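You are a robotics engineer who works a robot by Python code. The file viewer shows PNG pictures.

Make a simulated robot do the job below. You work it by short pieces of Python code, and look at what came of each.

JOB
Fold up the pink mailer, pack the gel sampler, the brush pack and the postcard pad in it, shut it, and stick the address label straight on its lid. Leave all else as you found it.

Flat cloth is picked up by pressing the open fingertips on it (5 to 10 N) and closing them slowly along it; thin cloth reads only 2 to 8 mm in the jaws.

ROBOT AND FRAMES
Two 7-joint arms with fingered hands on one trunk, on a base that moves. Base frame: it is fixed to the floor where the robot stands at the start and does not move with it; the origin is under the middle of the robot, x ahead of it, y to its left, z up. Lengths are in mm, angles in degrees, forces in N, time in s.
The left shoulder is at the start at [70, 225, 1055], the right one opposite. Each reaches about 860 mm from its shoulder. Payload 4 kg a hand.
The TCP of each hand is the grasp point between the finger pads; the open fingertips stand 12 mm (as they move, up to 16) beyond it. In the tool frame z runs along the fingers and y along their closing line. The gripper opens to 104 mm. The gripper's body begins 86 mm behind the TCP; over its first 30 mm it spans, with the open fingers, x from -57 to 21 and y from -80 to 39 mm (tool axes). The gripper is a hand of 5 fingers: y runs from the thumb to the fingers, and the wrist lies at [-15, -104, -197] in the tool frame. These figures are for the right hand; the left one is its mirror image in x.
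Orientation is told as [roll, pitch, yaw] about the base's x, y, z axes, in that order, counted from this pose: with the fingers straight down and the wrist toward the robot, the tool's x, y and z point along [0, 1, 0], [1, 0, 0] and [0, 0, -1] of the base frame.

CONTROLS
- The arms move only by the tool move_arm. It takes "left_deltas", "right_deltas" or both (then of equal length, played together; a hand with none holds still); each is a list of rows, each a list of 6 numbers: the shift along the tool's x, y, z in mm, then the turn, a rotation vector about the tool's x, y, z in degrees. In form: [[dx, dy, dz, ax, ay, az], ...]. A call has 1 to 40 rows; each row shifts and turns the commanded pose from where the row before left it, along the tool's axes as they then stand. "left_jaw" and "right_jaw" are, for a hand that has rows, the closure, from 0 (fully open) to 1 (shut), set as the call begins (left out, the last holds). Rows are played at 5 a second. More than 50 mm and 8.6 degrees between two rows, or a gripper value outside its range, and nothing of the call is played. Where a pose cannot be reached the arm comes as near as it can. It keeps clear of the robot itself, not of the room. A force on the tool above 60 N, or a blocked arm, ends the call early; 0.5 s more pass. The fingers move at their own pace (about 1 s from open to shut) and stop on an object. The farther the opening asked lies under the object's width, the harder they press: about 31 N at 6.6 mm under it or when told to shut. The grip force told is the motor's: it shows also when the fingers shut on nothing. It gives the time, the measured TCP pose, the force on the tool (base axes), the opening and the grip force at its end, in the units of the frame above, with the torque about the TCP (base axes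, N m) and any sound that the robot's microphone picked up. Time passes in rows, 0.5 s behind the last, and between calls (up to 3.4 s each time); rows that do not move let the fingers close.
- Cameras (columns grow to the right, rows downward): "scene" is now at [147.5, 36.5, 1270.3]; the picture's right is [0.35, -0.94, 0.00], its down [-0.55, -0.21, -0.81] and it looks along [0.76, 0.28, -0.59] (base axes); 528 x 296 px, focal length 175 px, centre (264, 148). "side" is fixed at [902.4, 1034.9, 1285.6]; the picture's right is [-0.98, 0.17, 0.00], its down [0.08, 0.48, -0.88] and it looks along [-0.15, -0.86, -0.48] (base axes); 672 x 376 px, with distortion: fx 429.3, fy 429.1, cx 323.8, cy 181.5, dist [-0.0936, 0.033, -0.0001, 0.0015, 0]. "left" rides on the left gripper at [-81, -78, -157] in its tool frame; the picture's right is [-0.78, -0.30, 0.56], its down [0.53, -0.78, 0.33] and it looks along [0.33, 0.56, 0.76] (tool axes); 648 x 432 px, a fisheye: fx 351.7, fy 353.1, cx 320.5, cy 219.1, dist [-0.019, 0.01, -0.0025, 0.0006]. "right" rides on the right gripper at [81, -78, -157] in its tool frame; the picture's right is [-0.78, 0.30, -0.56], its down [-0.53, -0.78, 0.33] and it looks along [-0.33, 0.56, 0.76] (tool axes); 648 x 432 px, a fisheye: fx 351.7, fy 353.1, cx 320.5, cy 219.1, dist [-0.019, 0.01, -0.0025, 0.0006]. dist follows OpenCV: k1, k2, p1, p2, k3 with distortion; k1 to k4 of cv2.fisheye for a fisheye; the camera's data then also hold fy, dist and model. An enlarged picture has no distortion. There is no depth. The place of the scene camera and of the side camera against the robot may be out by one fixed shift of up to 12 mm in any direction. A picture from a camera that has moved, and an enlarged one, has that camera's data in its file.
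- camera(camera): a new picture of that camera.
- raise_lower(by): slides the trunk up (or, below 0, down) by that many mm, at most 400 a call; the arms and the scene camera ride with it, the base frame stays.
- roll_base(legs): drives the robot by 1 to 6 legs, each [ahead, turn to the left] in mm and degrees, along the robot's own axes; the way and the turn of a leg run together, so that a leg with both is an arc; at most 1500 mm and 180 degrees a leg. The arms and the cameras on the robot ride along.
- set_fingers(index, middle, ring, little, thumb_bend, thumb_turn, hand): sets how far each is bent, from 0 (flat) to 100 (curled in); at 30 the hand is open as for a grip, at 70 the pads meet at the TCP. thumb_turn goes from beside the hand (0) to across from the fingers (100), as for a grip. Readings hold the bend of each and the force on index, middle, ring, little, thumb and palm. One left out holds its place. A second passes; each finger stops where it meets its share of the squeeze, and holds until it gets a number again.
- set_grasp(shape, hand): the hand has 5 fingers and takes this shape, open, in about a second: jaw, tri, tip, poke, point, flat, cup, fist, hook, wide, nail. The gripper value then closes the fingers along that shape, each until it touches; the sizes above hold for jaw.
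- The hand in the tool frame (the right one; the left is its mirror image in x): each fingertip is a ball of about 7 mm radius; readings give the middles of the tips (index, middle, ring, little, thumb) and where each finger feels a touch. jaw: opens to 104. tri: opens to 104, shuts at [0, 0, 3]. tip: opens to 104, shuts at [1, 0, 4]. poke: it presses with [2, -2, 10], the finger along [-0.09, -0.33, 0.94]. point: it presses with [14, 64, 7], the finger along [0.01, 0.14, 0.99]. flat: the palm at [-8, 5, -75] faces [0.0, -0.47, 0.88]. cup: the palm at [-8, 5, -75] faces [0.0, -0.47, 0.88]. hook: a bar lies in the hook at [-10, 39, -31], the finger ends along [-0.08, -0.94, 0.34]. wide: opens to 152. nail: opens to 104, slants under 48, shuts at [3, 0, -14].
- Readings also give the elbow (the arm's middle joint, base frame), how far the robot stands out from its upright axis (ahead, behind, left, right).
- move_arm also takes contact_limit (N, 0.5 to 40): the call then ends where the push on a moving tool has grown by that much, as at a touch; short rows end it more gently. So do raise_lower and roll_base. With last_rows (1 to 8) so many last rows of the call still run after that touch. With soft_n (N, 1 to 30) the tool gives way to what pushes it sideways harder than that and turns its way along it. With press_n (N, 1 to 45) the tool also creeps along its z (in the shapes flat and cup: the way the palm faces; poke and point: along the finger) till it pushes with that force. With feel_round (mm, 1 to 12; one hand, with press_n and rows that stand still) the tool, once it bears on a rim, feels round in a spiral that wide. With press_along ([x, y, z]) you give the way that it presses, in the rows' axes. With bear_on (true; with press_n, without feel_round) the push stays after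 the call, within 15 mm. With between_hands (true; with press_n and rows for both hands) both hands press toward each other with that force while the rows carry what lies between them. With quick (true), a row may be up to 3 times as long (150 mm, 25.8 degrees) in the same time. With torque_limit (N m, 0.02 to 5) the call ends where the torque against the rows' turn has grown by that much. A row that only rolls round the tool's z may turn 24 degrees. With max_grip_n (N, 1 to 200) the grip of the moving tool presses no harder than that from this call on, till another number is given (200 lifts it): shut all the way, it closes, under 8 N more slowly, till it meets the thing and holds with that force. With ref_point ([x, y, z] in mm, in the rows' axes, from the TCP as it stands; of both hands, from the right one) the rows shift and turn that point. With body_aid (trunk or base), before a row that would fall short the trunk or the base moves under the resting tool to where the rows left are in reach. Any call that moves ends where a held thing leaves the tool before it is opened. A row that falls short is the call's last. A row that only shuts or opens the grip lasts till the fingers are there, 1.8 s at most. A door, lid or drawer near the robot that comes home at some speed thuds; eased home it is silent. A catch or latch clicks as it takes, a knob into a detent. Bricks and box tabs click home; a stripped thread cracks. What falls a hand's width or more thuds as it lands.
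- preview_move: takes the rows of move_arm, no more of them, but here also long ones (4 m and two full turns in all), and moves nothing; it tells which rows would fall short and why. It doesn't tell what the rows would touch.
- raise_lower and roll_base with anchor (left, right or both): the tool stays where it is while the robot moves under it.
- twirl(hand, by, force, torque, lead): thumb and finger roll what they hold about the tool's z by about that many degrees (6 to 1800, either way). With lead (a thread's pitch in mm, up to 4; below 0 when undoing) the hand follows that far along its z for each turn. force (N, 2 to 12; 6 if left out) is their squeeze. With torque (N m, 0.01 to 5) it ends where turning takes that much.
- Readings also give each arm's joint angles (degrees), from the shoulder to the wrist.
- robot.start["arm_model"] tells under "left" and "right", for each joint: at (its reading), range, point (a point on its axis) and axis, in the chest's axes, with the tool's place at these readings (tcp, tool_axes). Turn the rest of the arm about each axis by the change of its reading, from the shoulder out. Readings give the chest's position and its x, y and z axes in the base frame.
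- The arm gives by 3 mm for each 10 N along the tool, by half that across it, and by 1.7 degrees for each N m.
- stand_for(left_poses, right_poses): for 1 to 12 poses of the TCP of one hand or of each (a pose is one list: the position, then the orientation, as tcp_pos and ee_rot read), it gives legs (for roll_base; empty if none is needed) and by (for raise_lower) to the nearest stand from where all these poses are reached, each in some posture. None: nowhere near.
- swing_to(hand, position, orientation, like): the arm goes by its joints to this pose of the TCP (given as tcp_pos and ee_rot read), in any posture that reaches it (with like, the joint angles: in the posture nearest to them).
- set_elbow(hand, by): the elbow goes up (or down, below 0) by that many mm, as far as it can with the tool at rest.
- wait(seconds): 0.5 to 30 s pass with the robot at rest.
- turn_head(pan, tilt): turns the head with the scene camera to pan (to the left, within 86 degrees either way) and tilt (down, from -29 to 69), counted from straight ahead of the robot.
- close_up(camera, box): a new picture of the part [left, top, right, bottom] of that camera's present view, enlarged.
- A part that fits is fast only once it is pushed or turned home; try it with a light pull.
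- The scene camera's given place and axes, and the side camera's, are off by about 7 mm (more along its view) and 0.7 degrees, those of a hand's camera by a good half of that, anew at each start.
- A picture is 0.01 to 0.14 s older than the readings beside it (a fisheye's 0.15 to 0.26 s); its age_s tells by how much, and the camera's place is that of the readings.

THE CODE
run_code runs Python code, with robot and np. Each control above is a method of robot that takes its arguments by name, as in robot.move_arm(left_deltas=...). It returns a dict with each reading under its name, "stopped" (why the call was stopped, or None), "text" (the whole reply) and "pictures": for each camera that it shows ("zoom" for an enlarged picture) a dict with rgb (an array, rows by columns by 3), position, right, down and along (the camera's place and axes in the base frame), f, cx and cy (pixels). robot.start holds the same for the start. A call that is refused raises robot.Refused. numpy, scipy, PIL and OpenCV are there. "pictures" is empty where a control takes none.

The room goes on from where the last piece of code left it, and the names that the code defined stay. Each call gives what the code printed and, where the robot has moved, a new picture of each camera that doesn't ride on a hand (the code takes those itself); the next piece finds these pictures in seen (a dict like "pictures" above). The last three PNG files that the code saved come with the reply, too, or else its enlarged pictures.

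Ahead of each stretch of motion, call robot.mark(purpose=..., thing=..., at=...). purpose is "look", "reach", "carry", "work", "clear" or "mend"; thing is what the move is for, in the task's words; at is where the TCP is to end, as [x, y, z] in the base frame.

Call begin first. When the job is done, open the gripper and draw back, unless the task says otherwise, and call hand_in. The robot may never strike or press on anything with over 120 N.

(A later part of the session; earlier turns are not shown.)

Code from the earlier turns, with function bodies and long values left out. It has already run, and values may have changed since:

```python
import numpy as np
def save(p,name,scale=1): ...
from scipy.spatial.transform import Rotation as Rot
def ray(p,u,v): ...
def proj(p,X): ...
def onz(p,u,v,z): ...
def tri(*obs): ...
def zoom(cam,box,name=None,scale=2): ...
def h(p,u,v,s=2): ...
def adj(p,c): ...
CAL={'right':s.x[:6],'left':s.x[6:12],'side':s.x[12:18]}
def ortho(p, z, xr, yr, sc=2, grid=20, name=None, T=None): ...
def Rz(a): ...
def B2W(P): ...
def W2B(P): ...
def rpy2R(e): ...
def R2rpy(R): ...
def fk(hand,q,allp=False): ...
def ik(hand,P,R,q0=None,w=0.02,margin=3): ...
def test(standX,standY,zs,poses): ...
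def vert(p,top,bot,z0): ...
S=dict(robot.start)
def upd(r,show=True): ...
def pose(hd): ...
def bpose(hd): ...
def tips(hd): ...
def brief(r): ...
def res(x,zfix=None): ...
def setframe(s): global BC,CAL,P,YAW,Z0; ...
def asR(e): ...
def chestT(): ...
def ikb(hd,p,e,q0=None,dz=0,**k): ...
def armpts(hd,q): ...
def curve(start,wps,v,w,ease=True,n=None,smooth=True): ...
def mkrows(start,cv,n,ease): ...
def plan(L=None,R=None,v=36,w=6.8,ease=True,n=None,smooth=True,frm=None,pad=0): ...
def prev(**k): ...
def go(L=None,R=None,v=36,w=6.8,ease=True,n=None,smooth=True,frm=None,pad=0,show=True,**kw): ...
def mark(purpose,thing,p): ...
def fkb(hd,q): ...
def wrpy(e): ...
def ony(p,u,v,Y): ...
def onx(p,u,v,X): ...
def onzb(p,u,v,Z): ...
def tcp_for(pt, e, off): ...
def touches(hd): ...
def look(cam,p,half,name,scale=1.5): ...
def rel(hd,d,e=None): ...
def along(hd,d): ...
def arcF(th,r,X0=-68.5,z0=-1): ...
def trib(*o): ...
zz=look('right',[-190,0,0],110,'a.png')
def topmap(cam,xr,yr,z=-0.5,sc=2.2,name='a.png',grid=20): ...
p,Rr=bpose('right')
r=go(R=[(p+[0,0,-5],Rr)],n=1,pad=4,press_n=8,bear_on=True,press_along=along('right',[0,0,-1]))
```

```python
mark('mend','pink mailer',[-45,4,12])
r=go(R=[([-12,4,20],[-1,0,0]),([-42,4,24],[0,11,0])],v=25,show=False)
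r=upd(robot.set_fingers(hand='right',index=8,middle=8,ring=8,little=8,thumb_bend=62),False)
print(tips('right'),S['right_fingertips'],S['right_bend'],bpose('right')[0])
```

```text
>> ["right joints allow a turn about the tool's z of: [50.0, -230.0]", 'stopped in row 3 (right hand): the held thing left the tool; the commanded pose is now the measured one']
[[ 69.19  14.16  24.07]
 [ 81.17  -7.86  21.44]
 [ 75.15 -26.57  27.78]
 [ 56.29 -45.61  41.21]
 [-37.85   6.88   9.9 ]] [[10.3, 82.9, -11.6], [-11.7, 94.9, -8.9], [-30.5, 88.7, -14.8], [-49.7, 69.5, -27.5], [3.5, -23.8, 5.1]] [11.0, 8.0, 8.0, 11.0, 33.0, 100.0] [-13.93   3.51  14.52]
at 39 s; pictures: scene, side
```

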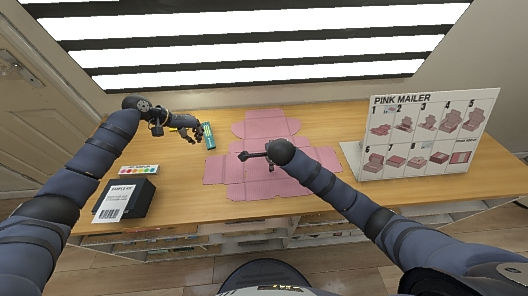

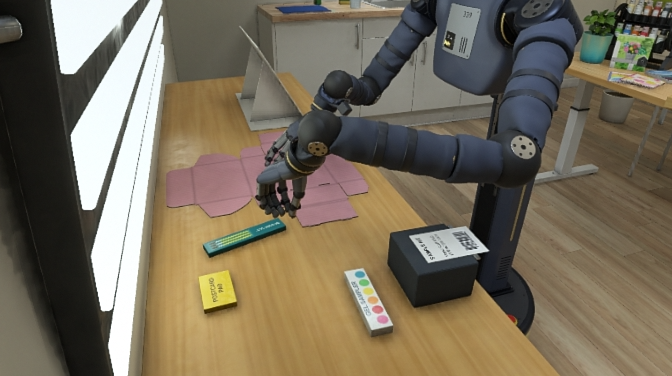

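```python
print(S['right_finger forces'],S['right_contact_force'])
_go=go
def go(L=None,R=None,**kw):
    r=_go(L=L,R=R,**kw)
    if r.get('stopped') and 'left the tool' in r['stopped']:
        def rest(hd,wp):
            if wp is None: return None
            p=bpose(hd)[0]; i=int(np.argmin([np.linalg.norm(np.array(w[0])-p) for w in wp]))
            if i<len(wp)-1 and (np.array(wp[i+1][0])-wp[i][0])@(p-wp[i][0])>-1: i+=1
            return wp[i:]
        kw.pop('frm',None); kw.pop('n',None)
        r=_go(L=rest('left',L),R=rest('right',R),**kw)
    return r
def ftip(hd,i): return np.array(S[hd+'_fingertips'][i],float)
e=[0,11,0]
r=go(R=[([-22,5,21],[0,4,0]),(tcp_for([55,-2,11],e,ftip('right',1)),e)],v=20)
print(tips('right'),S['right_bend'])
```

```text
[0.1, 0.0, 0.1, 0.1, 0.0, 0.0] [0.6, -0.4, 0.0]
t 39.8 stopped: None {}
  L [ 88.2 290.1  63.9] [ -0.1   0.1 -60.1] F [ 0.6 -0.6 -0.1] w 2.9 ff [0.1, 0.0, 0.1, 0.1, 0.0, 0.1] q [ 46  38 -39  78  76 -72 -40]
  R [-40.1   8.3  20.4] [-0.1 10.7  0.3] F [ 0.   0.3 -0.5] w 109.7 ff [0.1, 0.0, 0.0, 0.0, 0.1, 0.0] q [ 28  15 -45 108  12 -99  47]
  >> ["right joints allow a turn about the tool's z of: [30.0, -220.0]"]
[[ 48.73  18.42  19.68]
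 [ 54.84  -2.86  11.56]
 [ 49.96 -21.68  18.54]
 [ 36.75 -41.72  37.48]
 [-74.89   9.9   20.67]] [7.0, 8.0, 8.0, 6.0, 33.0, 100.0]
at 40 s; pictures: scene, side
```

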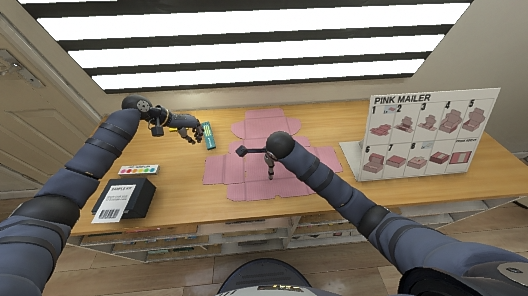

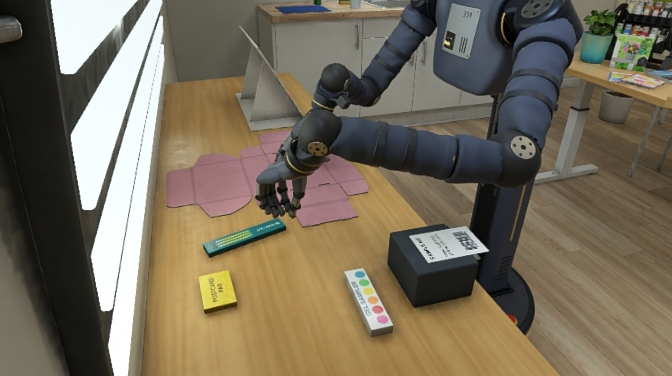

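```python
print(S['right_fingertips'])
p,Rr=bpose('right')
mark('work','pink mailer',p+[-160,2,-5])
r=go(R=[(p+[0,0,-4],Rr)],n=1,pad=3,press_n=7,bear_on=True,press_along=along('right',[0,0,-1]))
print(tips('right')[[0,1,4]],r.get('right_touch'),S['right_fingertips'],S['right_bend'])
p,Rr=bpose('right')
r=go(R=[(p+[-42,1,0],Rr)],v=12,press_n=7,bear_on=True,press_along=along('right',[0,0,-1]))
print(tips('right')[[0,1,4]],r.get('right_touch'),S['right_fingertips'],S['right_bend'])
topmap('right',(-220,120),(-140,280),name='a.png');
```

```text
[[9.6, 87.5, -15.8], [-11.7, 94.9, -8.9], [-30.5, 88.7, -14.8], [-50.5, 72.1, -30.9], [1.8, -34.2, 6.2]]
t 41.1 stopped: None {}
  L [ 87.7 290.2  64.1] [ -0.1   0.1 -60.1] F [ 0.3 -0.  -0.4] w 2.9 ff [0.1, 0.0, 0.1, 0.1, 0.0, 0.0] q [ 46  38 -39  78  76 -72 -40]
  R [-39.5   9.3  11.1] [-0.3 10.1  0.1] F [-1.3  0.6  4.8] w 109.2 ff [0.0, 4.3, 0.0, 0.0, 0.1, 0.0] q [ 27  15 -46 108  11 -97  47]
  >> ["right joints allow a turn about the tool's z of: [30.0, -220.0]"]
[[ 49.41  19.19  11.28]
 [ 55.9   -1.23   4.75]
 [-74.24  11.02  11.  ]] [None, [-11.2, 96.0, -4.4], None, None, None] [[9.6, 87.5, -15.8], [-10.8, 95.0, -10.4], [-30.5, 88.7, -14.8], [-50.5, 72.1, -30.9], [1.8, -34.2, 6.2]] [7.0, 8.0, 8.0, 6.0, 33.0, 100.0]
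t 42.4 stopped: None {}
  L [ 87.8 290.2  64.3] [ -0.1   0.1 -60.1] F [ 0.3 -0.1 -0.4] w 2.9 ff [0.0, 0.0, 0.0, 0.0, 0.0, 0.0] q [ 46  38 -39  78  76 -72 -40]
  R [-79.4  11.3  11.3] [-0.3  9.4 -0.1] F [2.  0.2 8.1] w 109.0 ff [0.0, 7.6, 0.0, 0.0, 0.0, 0.0] q [  23   17  -48  115    8 -100   50]
  >> ["right joints allow a turn about the tool's z of: [30.0, -230.0]"]
[[   9.54   20.9    12.56]
 [  15.55    1.25    4.37]
 [-114.13   13.17   10.78]] [None, [-10.0, 95.6, -5.6], None, None, None] [[9.6, 87.5, -15.8], [-10.0, 94.8, -8.6], [-30.5, 88.7, -14.8], [-50.5, 72.1, -30.9], [1.8, -34.2, 6.2]] [7.0, 8.0, 8.0, 6.0, 33.0, 100.0]
at 42 s; pictures: scene, side, a.png
```

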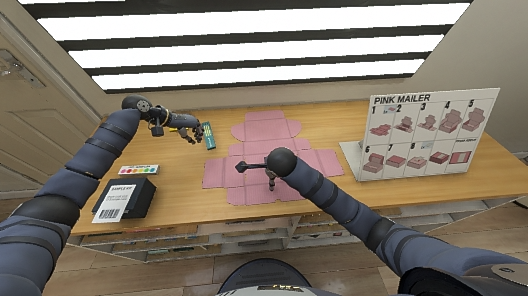

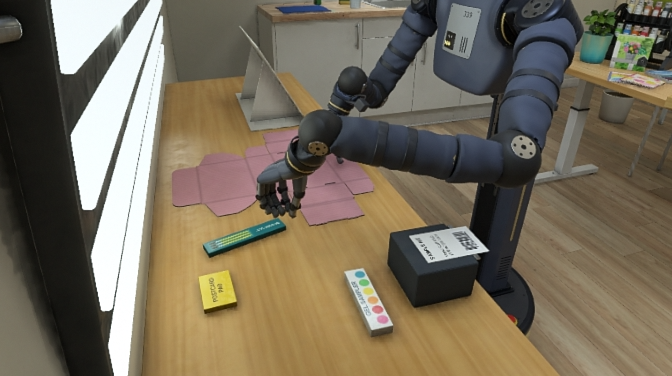

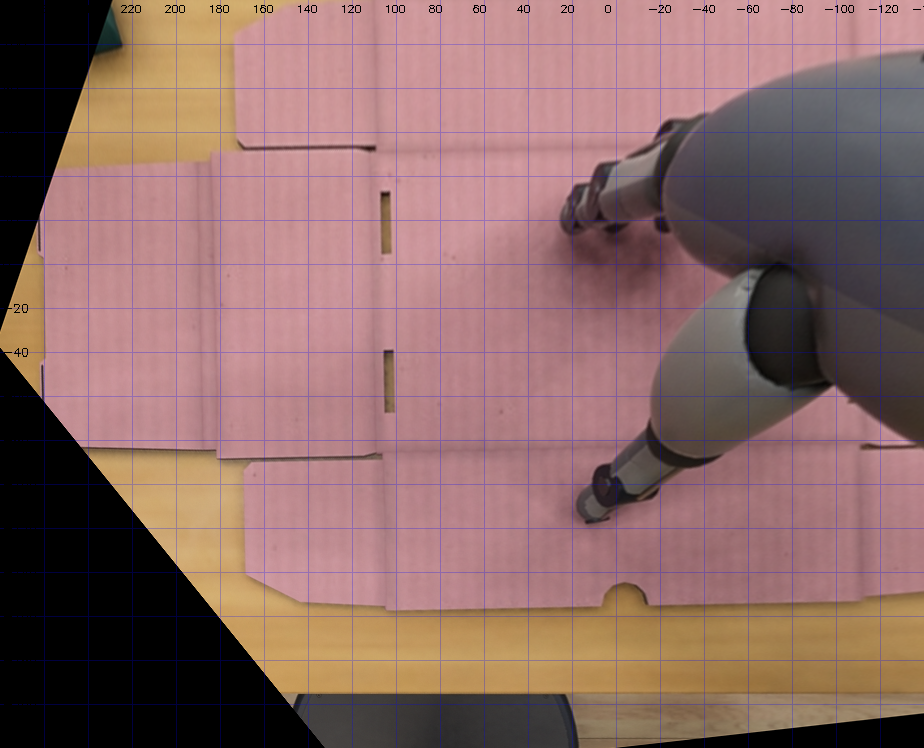

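```python
r=upd(robot.roll_base(legs=[[-120,0]]))
print(tips('right')[[0,1,4]],r.get('right_touch'),r.get('right_still pressing with'),W2B([*S['robot x, y, heading'][:2],0]),S['robot x, y, heading'])
topmap('right',(-320,20),(-140,280),name='a.png');
```

```text
t 44.2 stopped: None {}
  L [-31.7 291.   65.3] [ -0.1   0.1 -60. ] F [-0.1  0.1 -0.1] w 2.9 ff [0.1, 0.0, 0.0, 0.0, 0.0, 0.0] q [ 46  38 -39  78  76 -72 -40]
  R [-202.1   13.6    9.7] [-0.4  9.4  0.4] F [-3.3  1.4  6.8] w 109.0 ff [0.0, 6.3, 0.0, 0.0, 0.0, 0.0] q [  23   17  -48  116    8 -100   50]
[[-113.28   23.95   10.95]
 [-105.87   -2.24    3.75]
 [-236.87   15.1     9.17]] [None, [-16.3, 97.4, -5.3], None, None, None] None [-637.14   68.02 -763.28] [161.6, 2.4, 7.6]
at 44 s; pictures: scene, side, a.png
```

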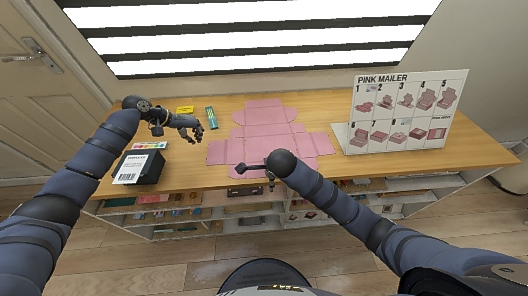

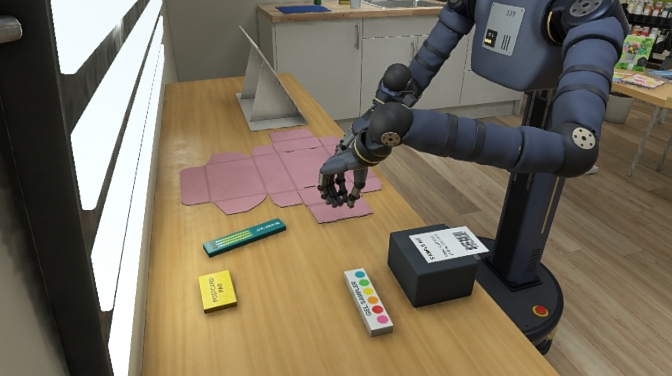

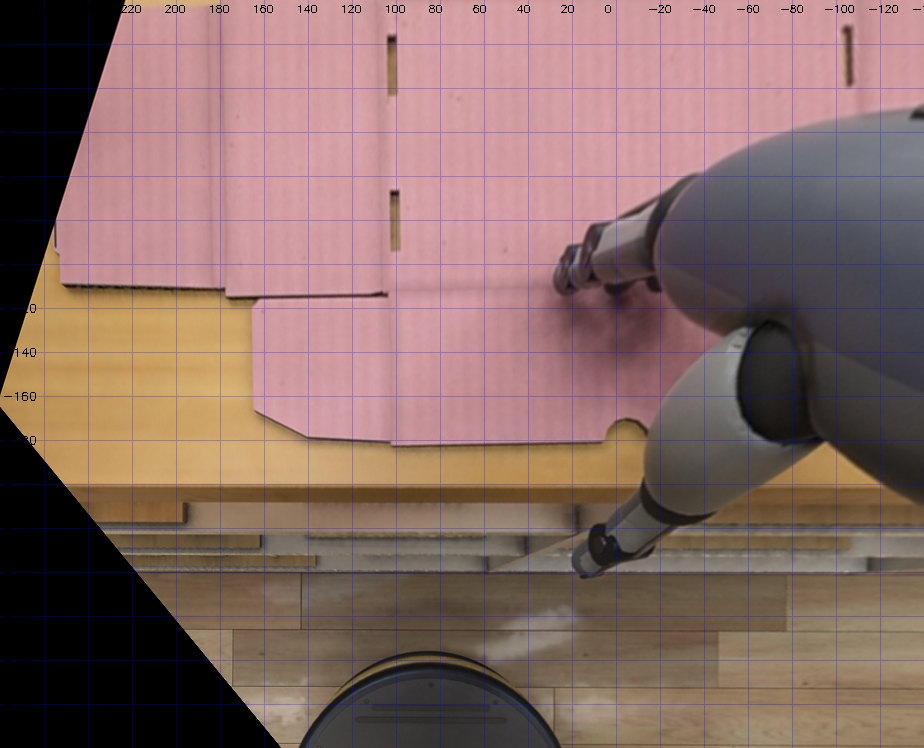

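```python
r=robot.camera(camera='right'); print(r['text'][:300])
topmap('right',(-320,20),(-140,280),name='a.png');
topmap('side',(-260,320),(-300,300),name='b.png',sc=1.8);
```

```text
taken
at 44 s; pictures: a.png, b.png
```

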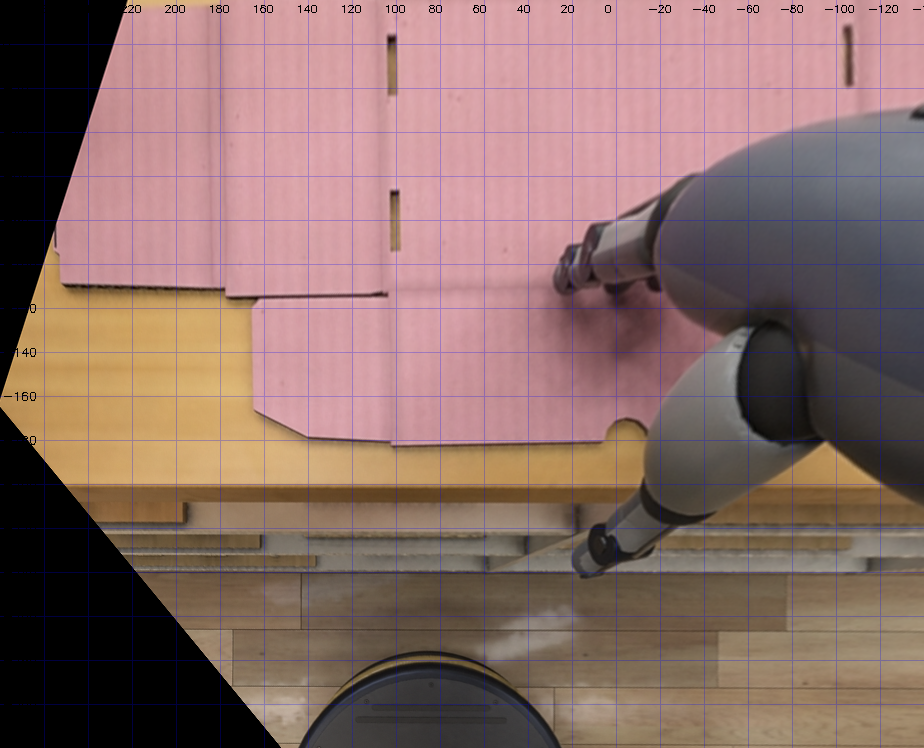

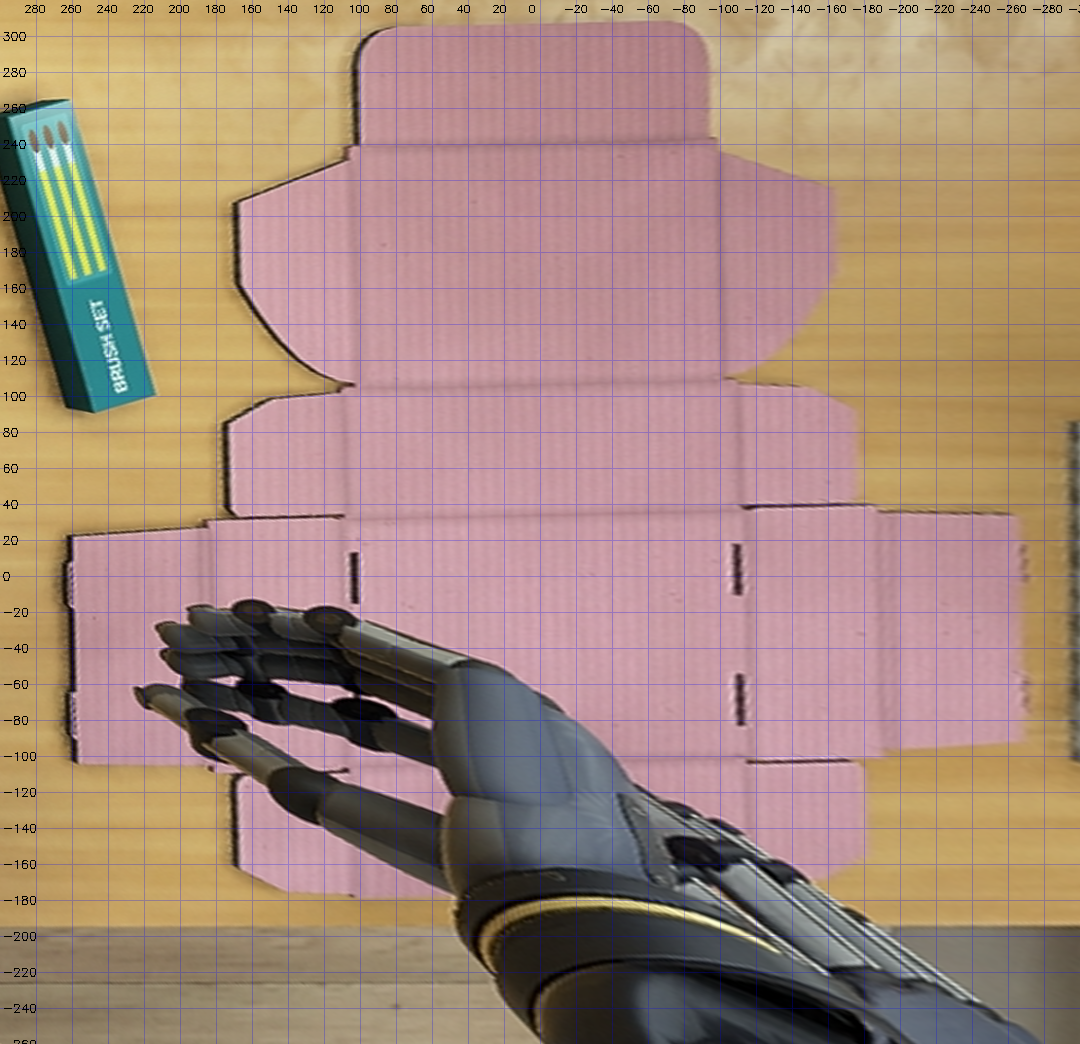

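```python
e=[0,10,0]; MT=np.array([-11,95,-9.])
mark('mend','pink mailer',tcp_for([24,-2,6],e,MT))
r=go(R=[(tcp_for([-95,-2,20],e,MT),e),(tcp_for([10,-2,22],e,MT),e),(tcp_for([24,-2,9],e,MT),e)],v=36,show=False)
print(tips('right')[[1,4]])
p,Rr=bpose('right')
mark('work','pink mailer',p+[-123,2,-4])
r=go(R=[(p+[0,0,-3],Rr)],n=1,pad=3,press_n=7,bear_on=True,press_along=along('right',[0,0,-1]),show=False)
print(tips('right')[[1,4]])
p,Rr=bpose('right')
r=go(R=[(p+[-125,2,0],Rr)],v=14,pad=1,press_n=7,bear_on=True,press_along=along('right',[0,0,-1]))
print(tips('right')[[0,1,4]],r.get('right_touch'),S['right_fingertips'],S['right_bend'])
topmap('right',(-320,20),(-140,280),name='a.png');
topmap('side',(-320,220),(-300,300),name='b.png',sc=1.8);
```

```text
>> ["right joints allow a turn about the tool's z of: [60.0, -120.0]"]
[[  24.59   -1.72    8.08]
 [-105.71   11.12   15.74]]
  >> ["right joints allow a turn about the tool's z of: [60.0, -120.0]"]
[[  26.14   -1.9     3.37]
 [-104.24   11.6     8.04]]
t 49.7 stopped: None {}
  L [-31.5 291.9  64.7] [ -0.1   0.1 -60. ] F [ 0.3  0.9 -0.3] w 2.9 ff [0.0, 0.1, 0.0, 0.0, 0.1, 0.1] q [ 46  38 -39  78  76 -72 -40]
  R [-193.8   10.6    8.2] [0.2 8.5 0.4] F [2.2 1.9 6.1] w 111.9 ff [0.0, 5.5, 0.0, 0.0, 0.0, 0.0] q [ 24  18 -49 115   9 -98  51]
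  >> ["right joints allow a turn about the tool's z of: [30.0, -230.0]"]
[[-105.02   20.83   10.94]
 [ -97.28   -1.8     5.48]
 [-229.96   14.7     8.17]] [None, [-13.0, 97.5, -6.2], None, None, None] [[9.6, 87.5, -15.8], [-13.1, 95.8, -11.6], [-30.5, 88.7, -14.8], [-50.5, 72.1, -30.9], [4.3, -35.7, 5.4]] [7.0, 7.0, 8.0, 6.0, 33.0, 100.0]
at 50 s; pictures: scene, side, a.png, b.png
```

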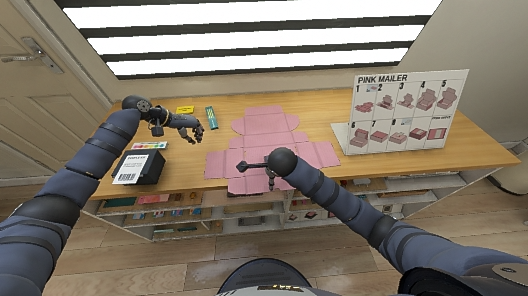

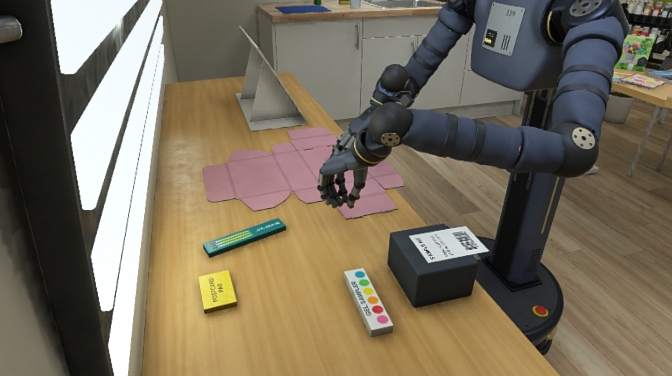

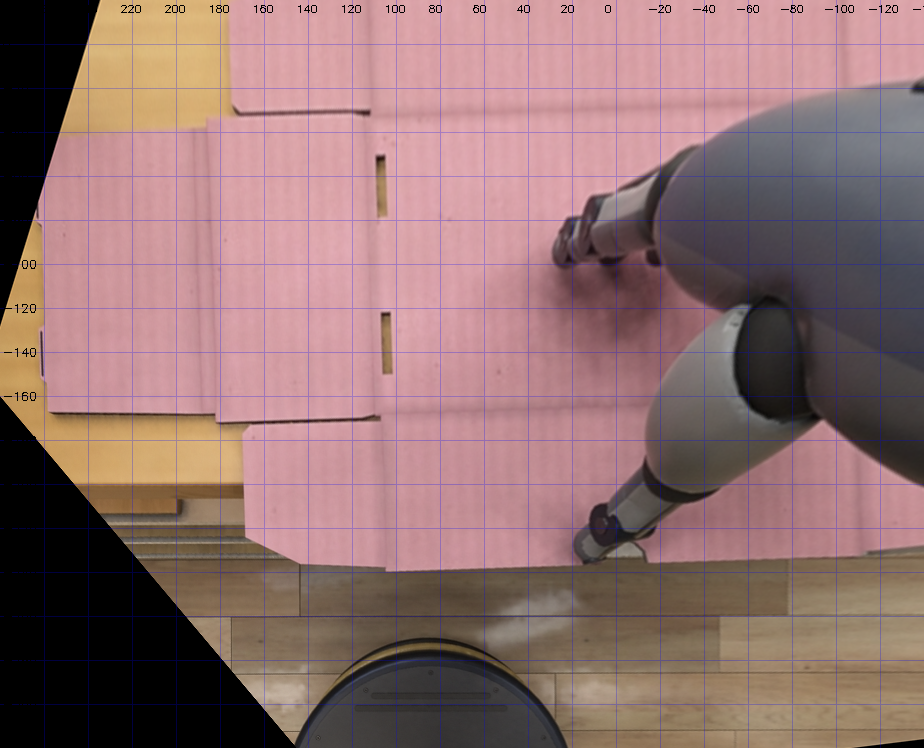

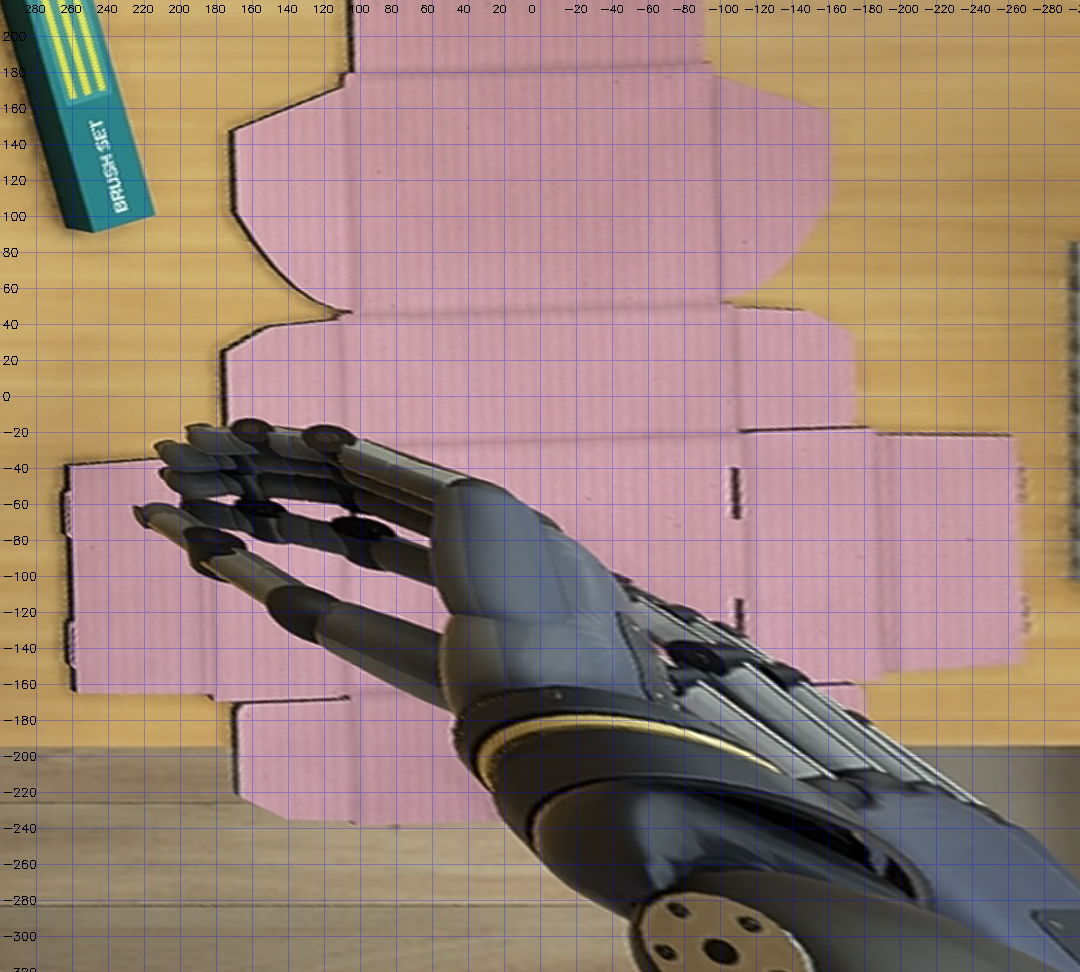

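```python
p,Rr=bpose('right'); tip=p+Rr@MT; e=[0,11.5,0]
mark('work','pink mailer',tcp_for(tip+[-66,3,0],e,MT))
r=go(R=[(tcp_for(tip+[-15,1,0],e,MT),e),(tcp_for(tip+[-66,3,0],e,MT),e)],v=12,pad=2,press_n=7,bear_on=True,press_along=along('right',[0,0,-1]))
print(tips('right')[[0,1,4]],r.get('right_touch'),S['right_fingertips'],S['right_bend'])
topmap('right',(-320,20),(-140,280),name='a.png');
topmap('side',(-320,220),(-300,300),name='b.png',sc=1.8);
```

```text
t 51.8 stopped: None {}
  L [-31.7 292.   64.9] [ -0.1   0.1 -60. ] F [-0.1 -0.3 -0.8] w 2.9 ff [0.0, 0.0, 0.0, 0.0, 0.0, 0.0] q [ 46  38 -39  78  76 -72 -40]
  R [-259.6   16.5   12.4] [ 0.1 11.4 -0.2] F [0.4 3.5 7.8] w 108.9 ff [0.0, 7.7, 0.0, 0.0, 0.0, 0.0] q [  19   18  -52  124    6 -105   55]
  >> ["right joints allow a turn about the tool's z of: [10.0, -250.0]"]
[[-170.7    25.8    10.62]
 [-161.65    6.18    3.75]
 [-294.67   18.74   13.16]] [None, [-10.1, 97.3, -6.2], None, None, None] [[9.6, 87.5, -15.8], [-10.0, 97.8, -10.9], [-30.5, 88.7, -14.8], [-50.5, 72.1, -30.9], [2.1, -34.5, 6.2]] [7.0, 6.0, 8.0, 6.0, 33.0, 100.0]
at 52 s; pictures: scene, side, a.png, b.png
```

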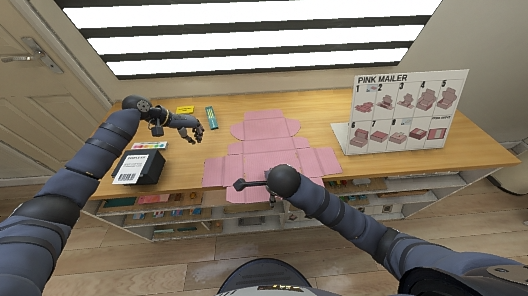

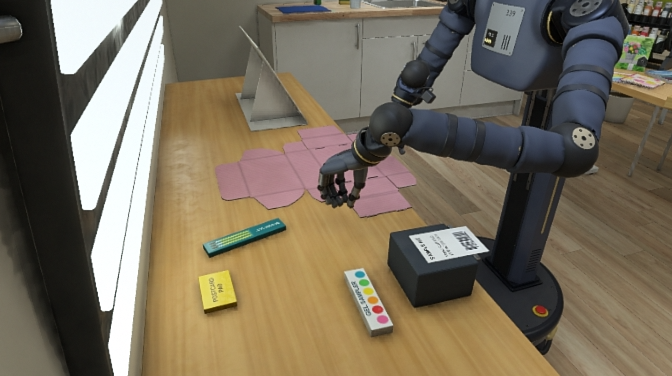

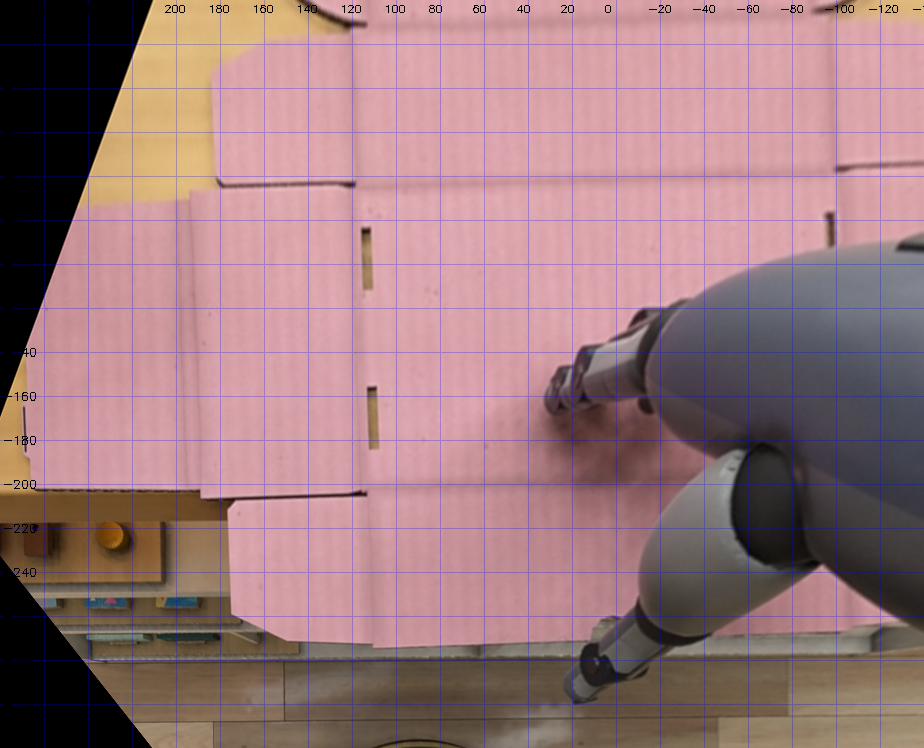

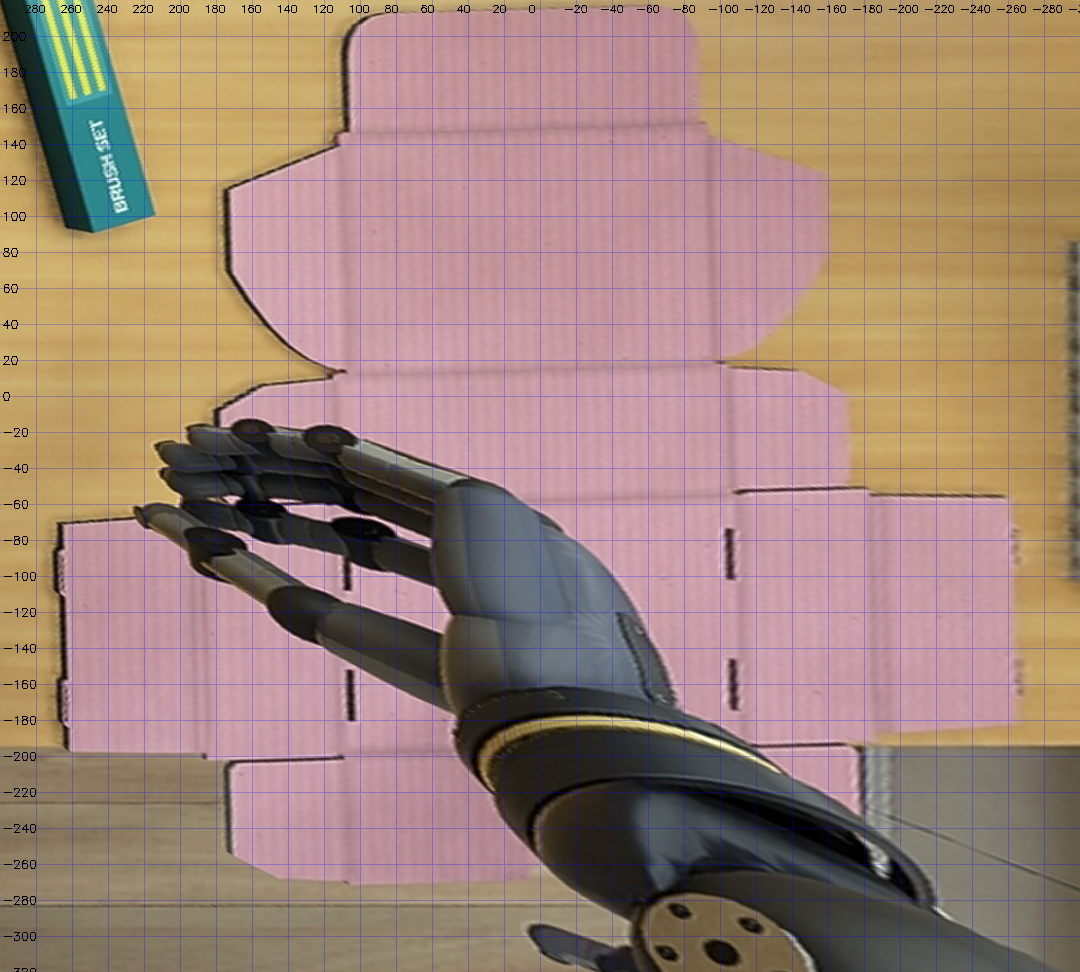

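```python
topmap('scene',(-320,220),(-300,560),name='a.png',sc=1.5);
topmap('left',(-320,120),(-140,400),name='b.png',sc=2);
zs=look('side',tips('right')[4],60,'c.png',2)
print(proj(zs,B2W(tips('right')))*2, S['robot x, y, heading'],S['chest position'],S['chest axes'])
```

```text
[[ -30.86  526.72]
 [-132.44  520.9 ]
 [-128.5   427.89]
 [ -92.01  258.34]
 [ 682.24  388.94]] [161.7, 2.4, 7.6] [161.1, 4.0, 1155.3] [[0.9915, 0.1302, 0.0004], [-0.1302, 0.9915, -0.0006], [-0.0005, 0.0006, 1.0]]
at 52 s; pictures: a.png, b.png, c.png
```

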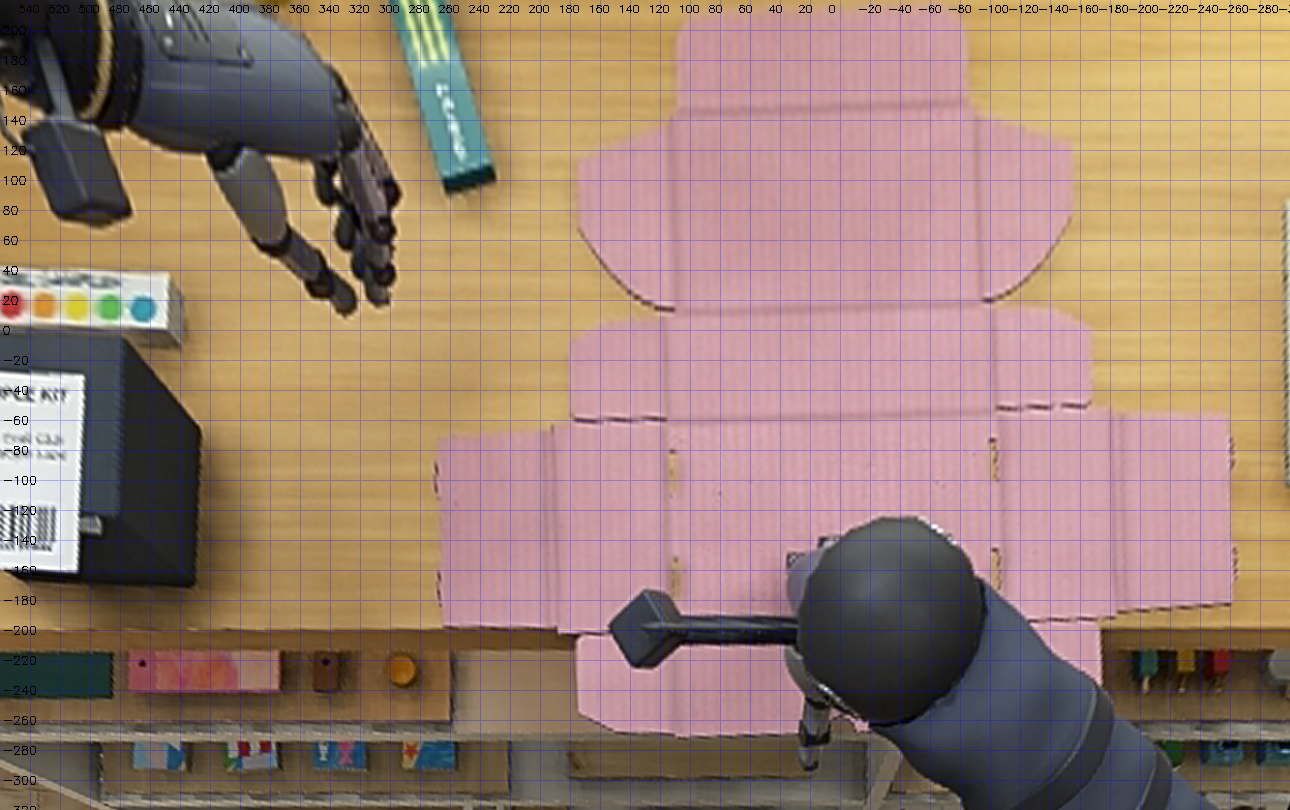

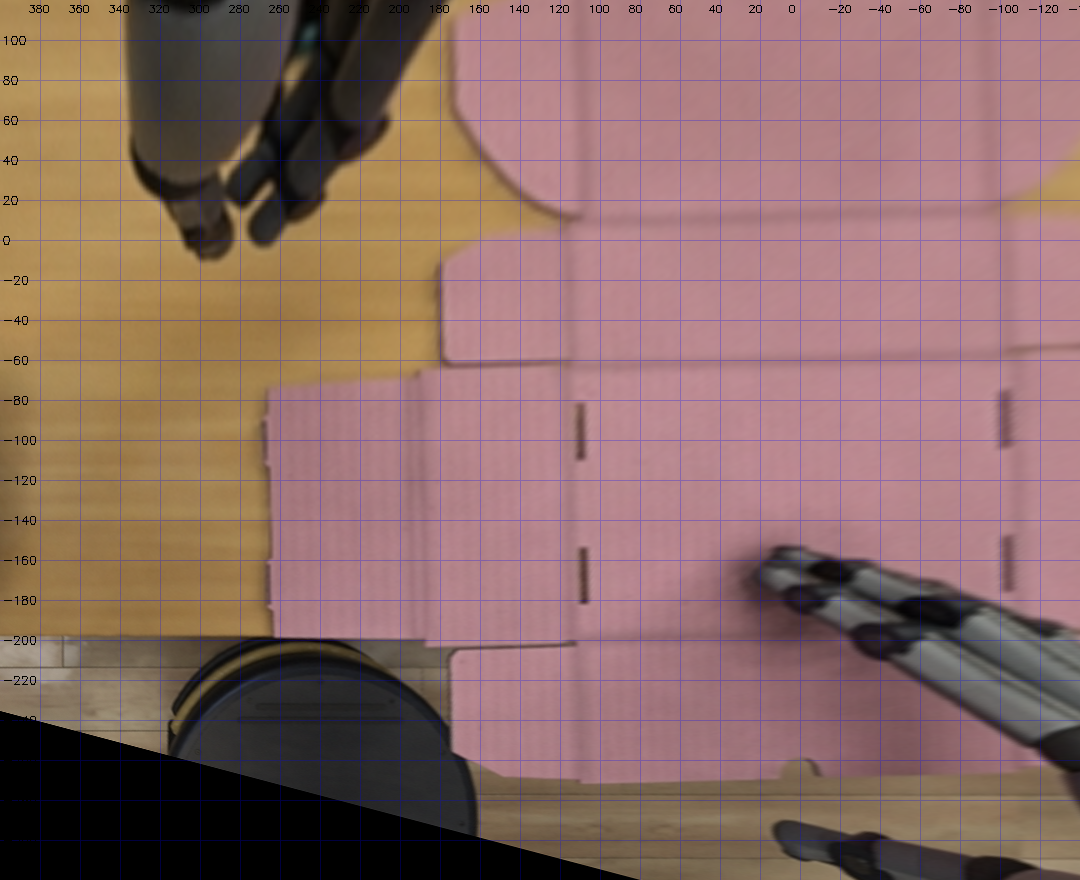

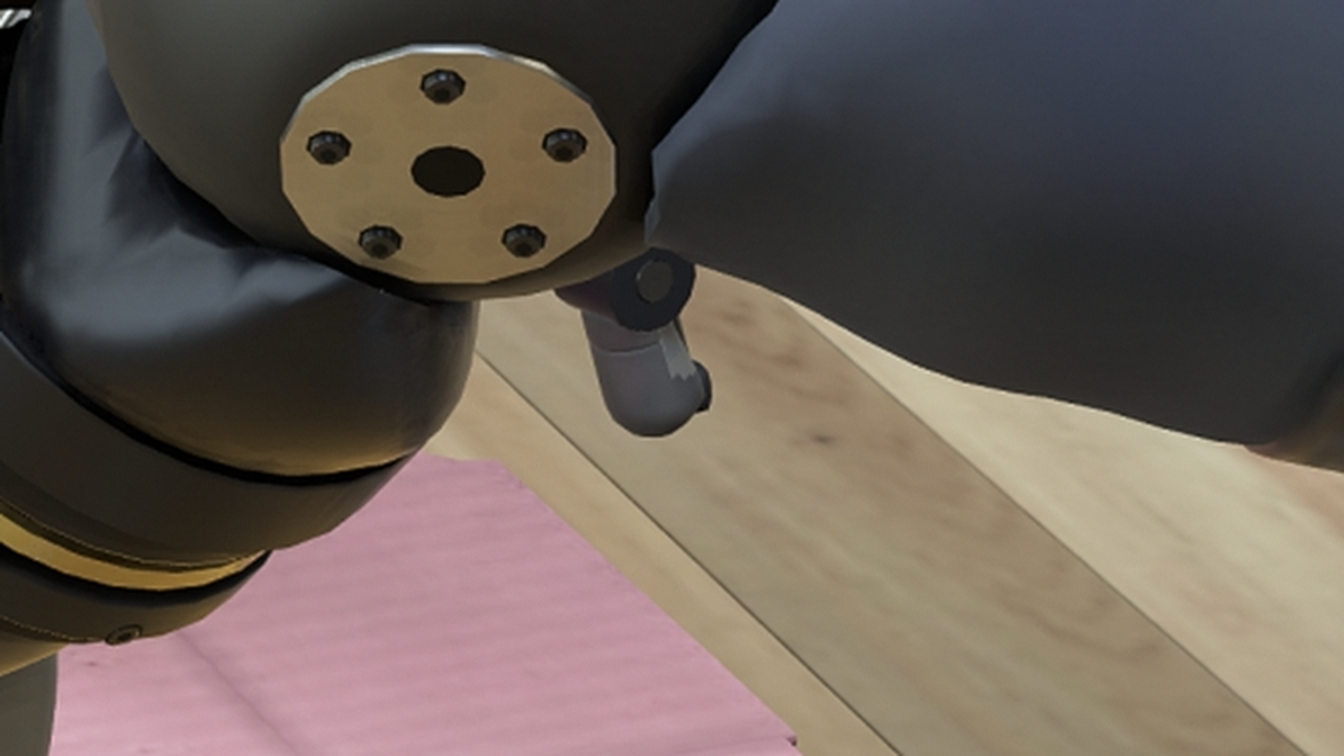

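```python
e=[0,12,0]
mark('work','pink mailer',tcp_for([-101,4,6],e,MT))
r=go(R=[(tcp_for([-150,5,18],e,MT),e),(tcp_for([-85,4,19],e,MT),e),(tcp_for([-71,4,8.5],e,MT),e)],v=34,show=False)
p,Rr=bpose('right'); print(tips('right')[[1,4]])
r=go(R=[(p+[0,0,-2.5],Rr)],n=1,pad=2,press_n=3,bear_on=True,press_along=along('right',[0,0,-1]),show=False)
print(tips('right')[[1,4]],S['right_finger forces'])
p,Rr=bpose('right')
r=go(R=[(p+[-32,0,0],Rr)],v=8,pad=1,press_n=3,bear_on=True,press_along=along('right',[0,0,-1]))
print(tips('right')[[0,1,4]],r.get('right_touch'),S['right_fingertips'],S['right_bend'])
topmap('left',(-320,120),(-140,400),name='b.png',sc=2);
```

```text
>> ["right joints allow a turn about the tool's z of: [30.0, -220.0]"]
[[ -70.35    1.14    3.66]
 [-201.87   14.38   18.11]]
  >> ["right joints allow a turn about the tool's z of: [30.0, -220.0]"]
[[ -71.17    4.14    5.06]
 [-201.17   15.9    17.76]] [0.0, 4.0, 0.1, 0.1, 0.1, 0.1]
t 55.8 stopped: None {}
  L [-30.8 290.8  64.7] [ -0.1   0.1 -60.1] F [-0.3  0.5 -0.8] w 2.9 ff [0.0, 0.0, 0.0, 0.0, 0.0, 0.0] q [ 46  38 -39  78  76 -72 -40]
  R [-198.3   10.7   16. ] [-0.4 12.9 -0.4] F [-0.4 -1.5  3.9] w 108.8 ff [0.0, 4.9, 0.0, 0.0, 0.0, 0.0] q [  25   16  -46  114   11 -103   50]
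  >> ["right joints allow a turn about the tool's z of: [20.0, -230.0]"]
[[-109.38   19.86   11.82]
 [-102.98    1.67    3.58]
 [-233.02   12.64   17.81]] [None, [-8.8, 96.1, -3.2], None, None, None] [[9.6, 87.5, -15.8], [-8.5, 95.7, -9.1], [-30.5, 88.7, -14.8], [-50.5, 72.1, -30.9], [1.7, -34.3, 6.0]] [7.0, 8.0, 8.0, 6.0, 33.0, 100.0]
at 56 s; pictures: scene, side, b.png
```

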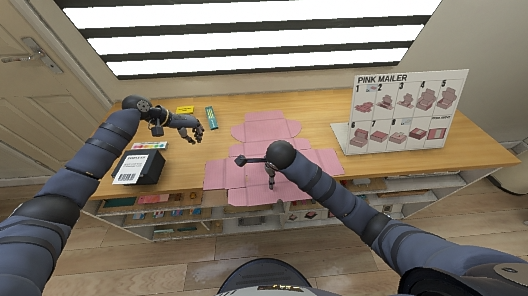

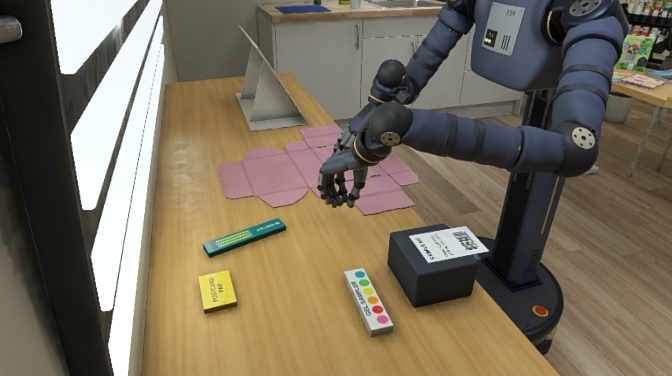

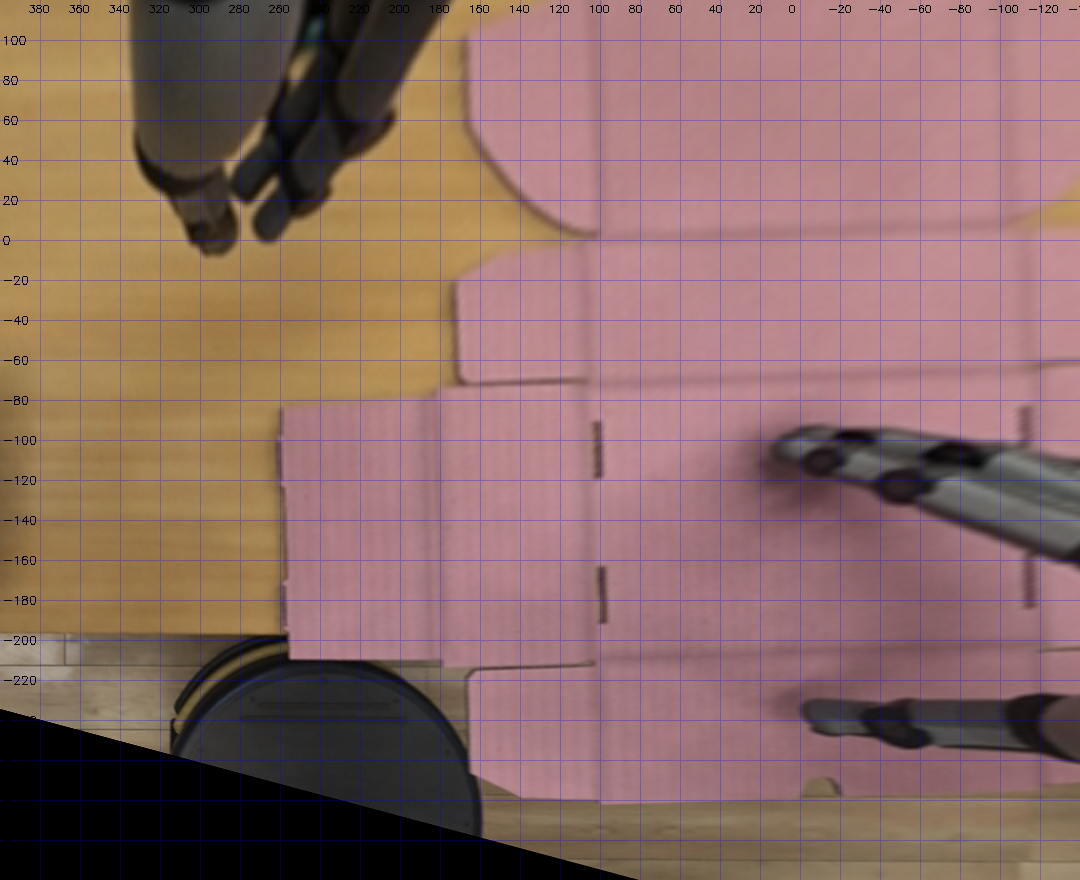

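```python
p,Rr=bpose('right')
r=go(R=[(p+[-28,4,0],Rr)],v=5,pad=1,press_n=2,bear_on=True,press_along=along('right',[0,0,-1]))
print(tips('right')[[0,1,4]],r.get('right_touch'),r.get('right_mean force'))
topmap('left',(-320,120),(-140,400),name='b.png',sc=2);
```

```text
t 57.7 stopped: None {}
  L [-30.5 290.9  63.5] [ -0.1   0.1 -60.1] F [-0.1 -0.6  0. ] w 2.9 ff [0.1, 0.0, 0.1, 0.1, 0.0, 0.0] q [ 46  38 -39  78  76 -72 -40]
  R [-227.8   16.6   17.4] [-0.3 13.7 -0.1] F [-0.5 -1.7  0.8] w 109.6 ff [0.1, 1.0, 0.0, 0.0, 0.1, 0.0] q [  22   16  -48  118   10 -106   51]
  >> ["right joints allow a turn about the tool's z of: [10.0, -240.0]"]
[[-139.07   26.16   11.99]
 [-131.8     0.03    6.54]
 [-262.57   18.33   19.7 ]] [None, [-15.7, 97.6, -5.9], None, None, None] None
at 58 s; pictures: scene, side, b.png
```

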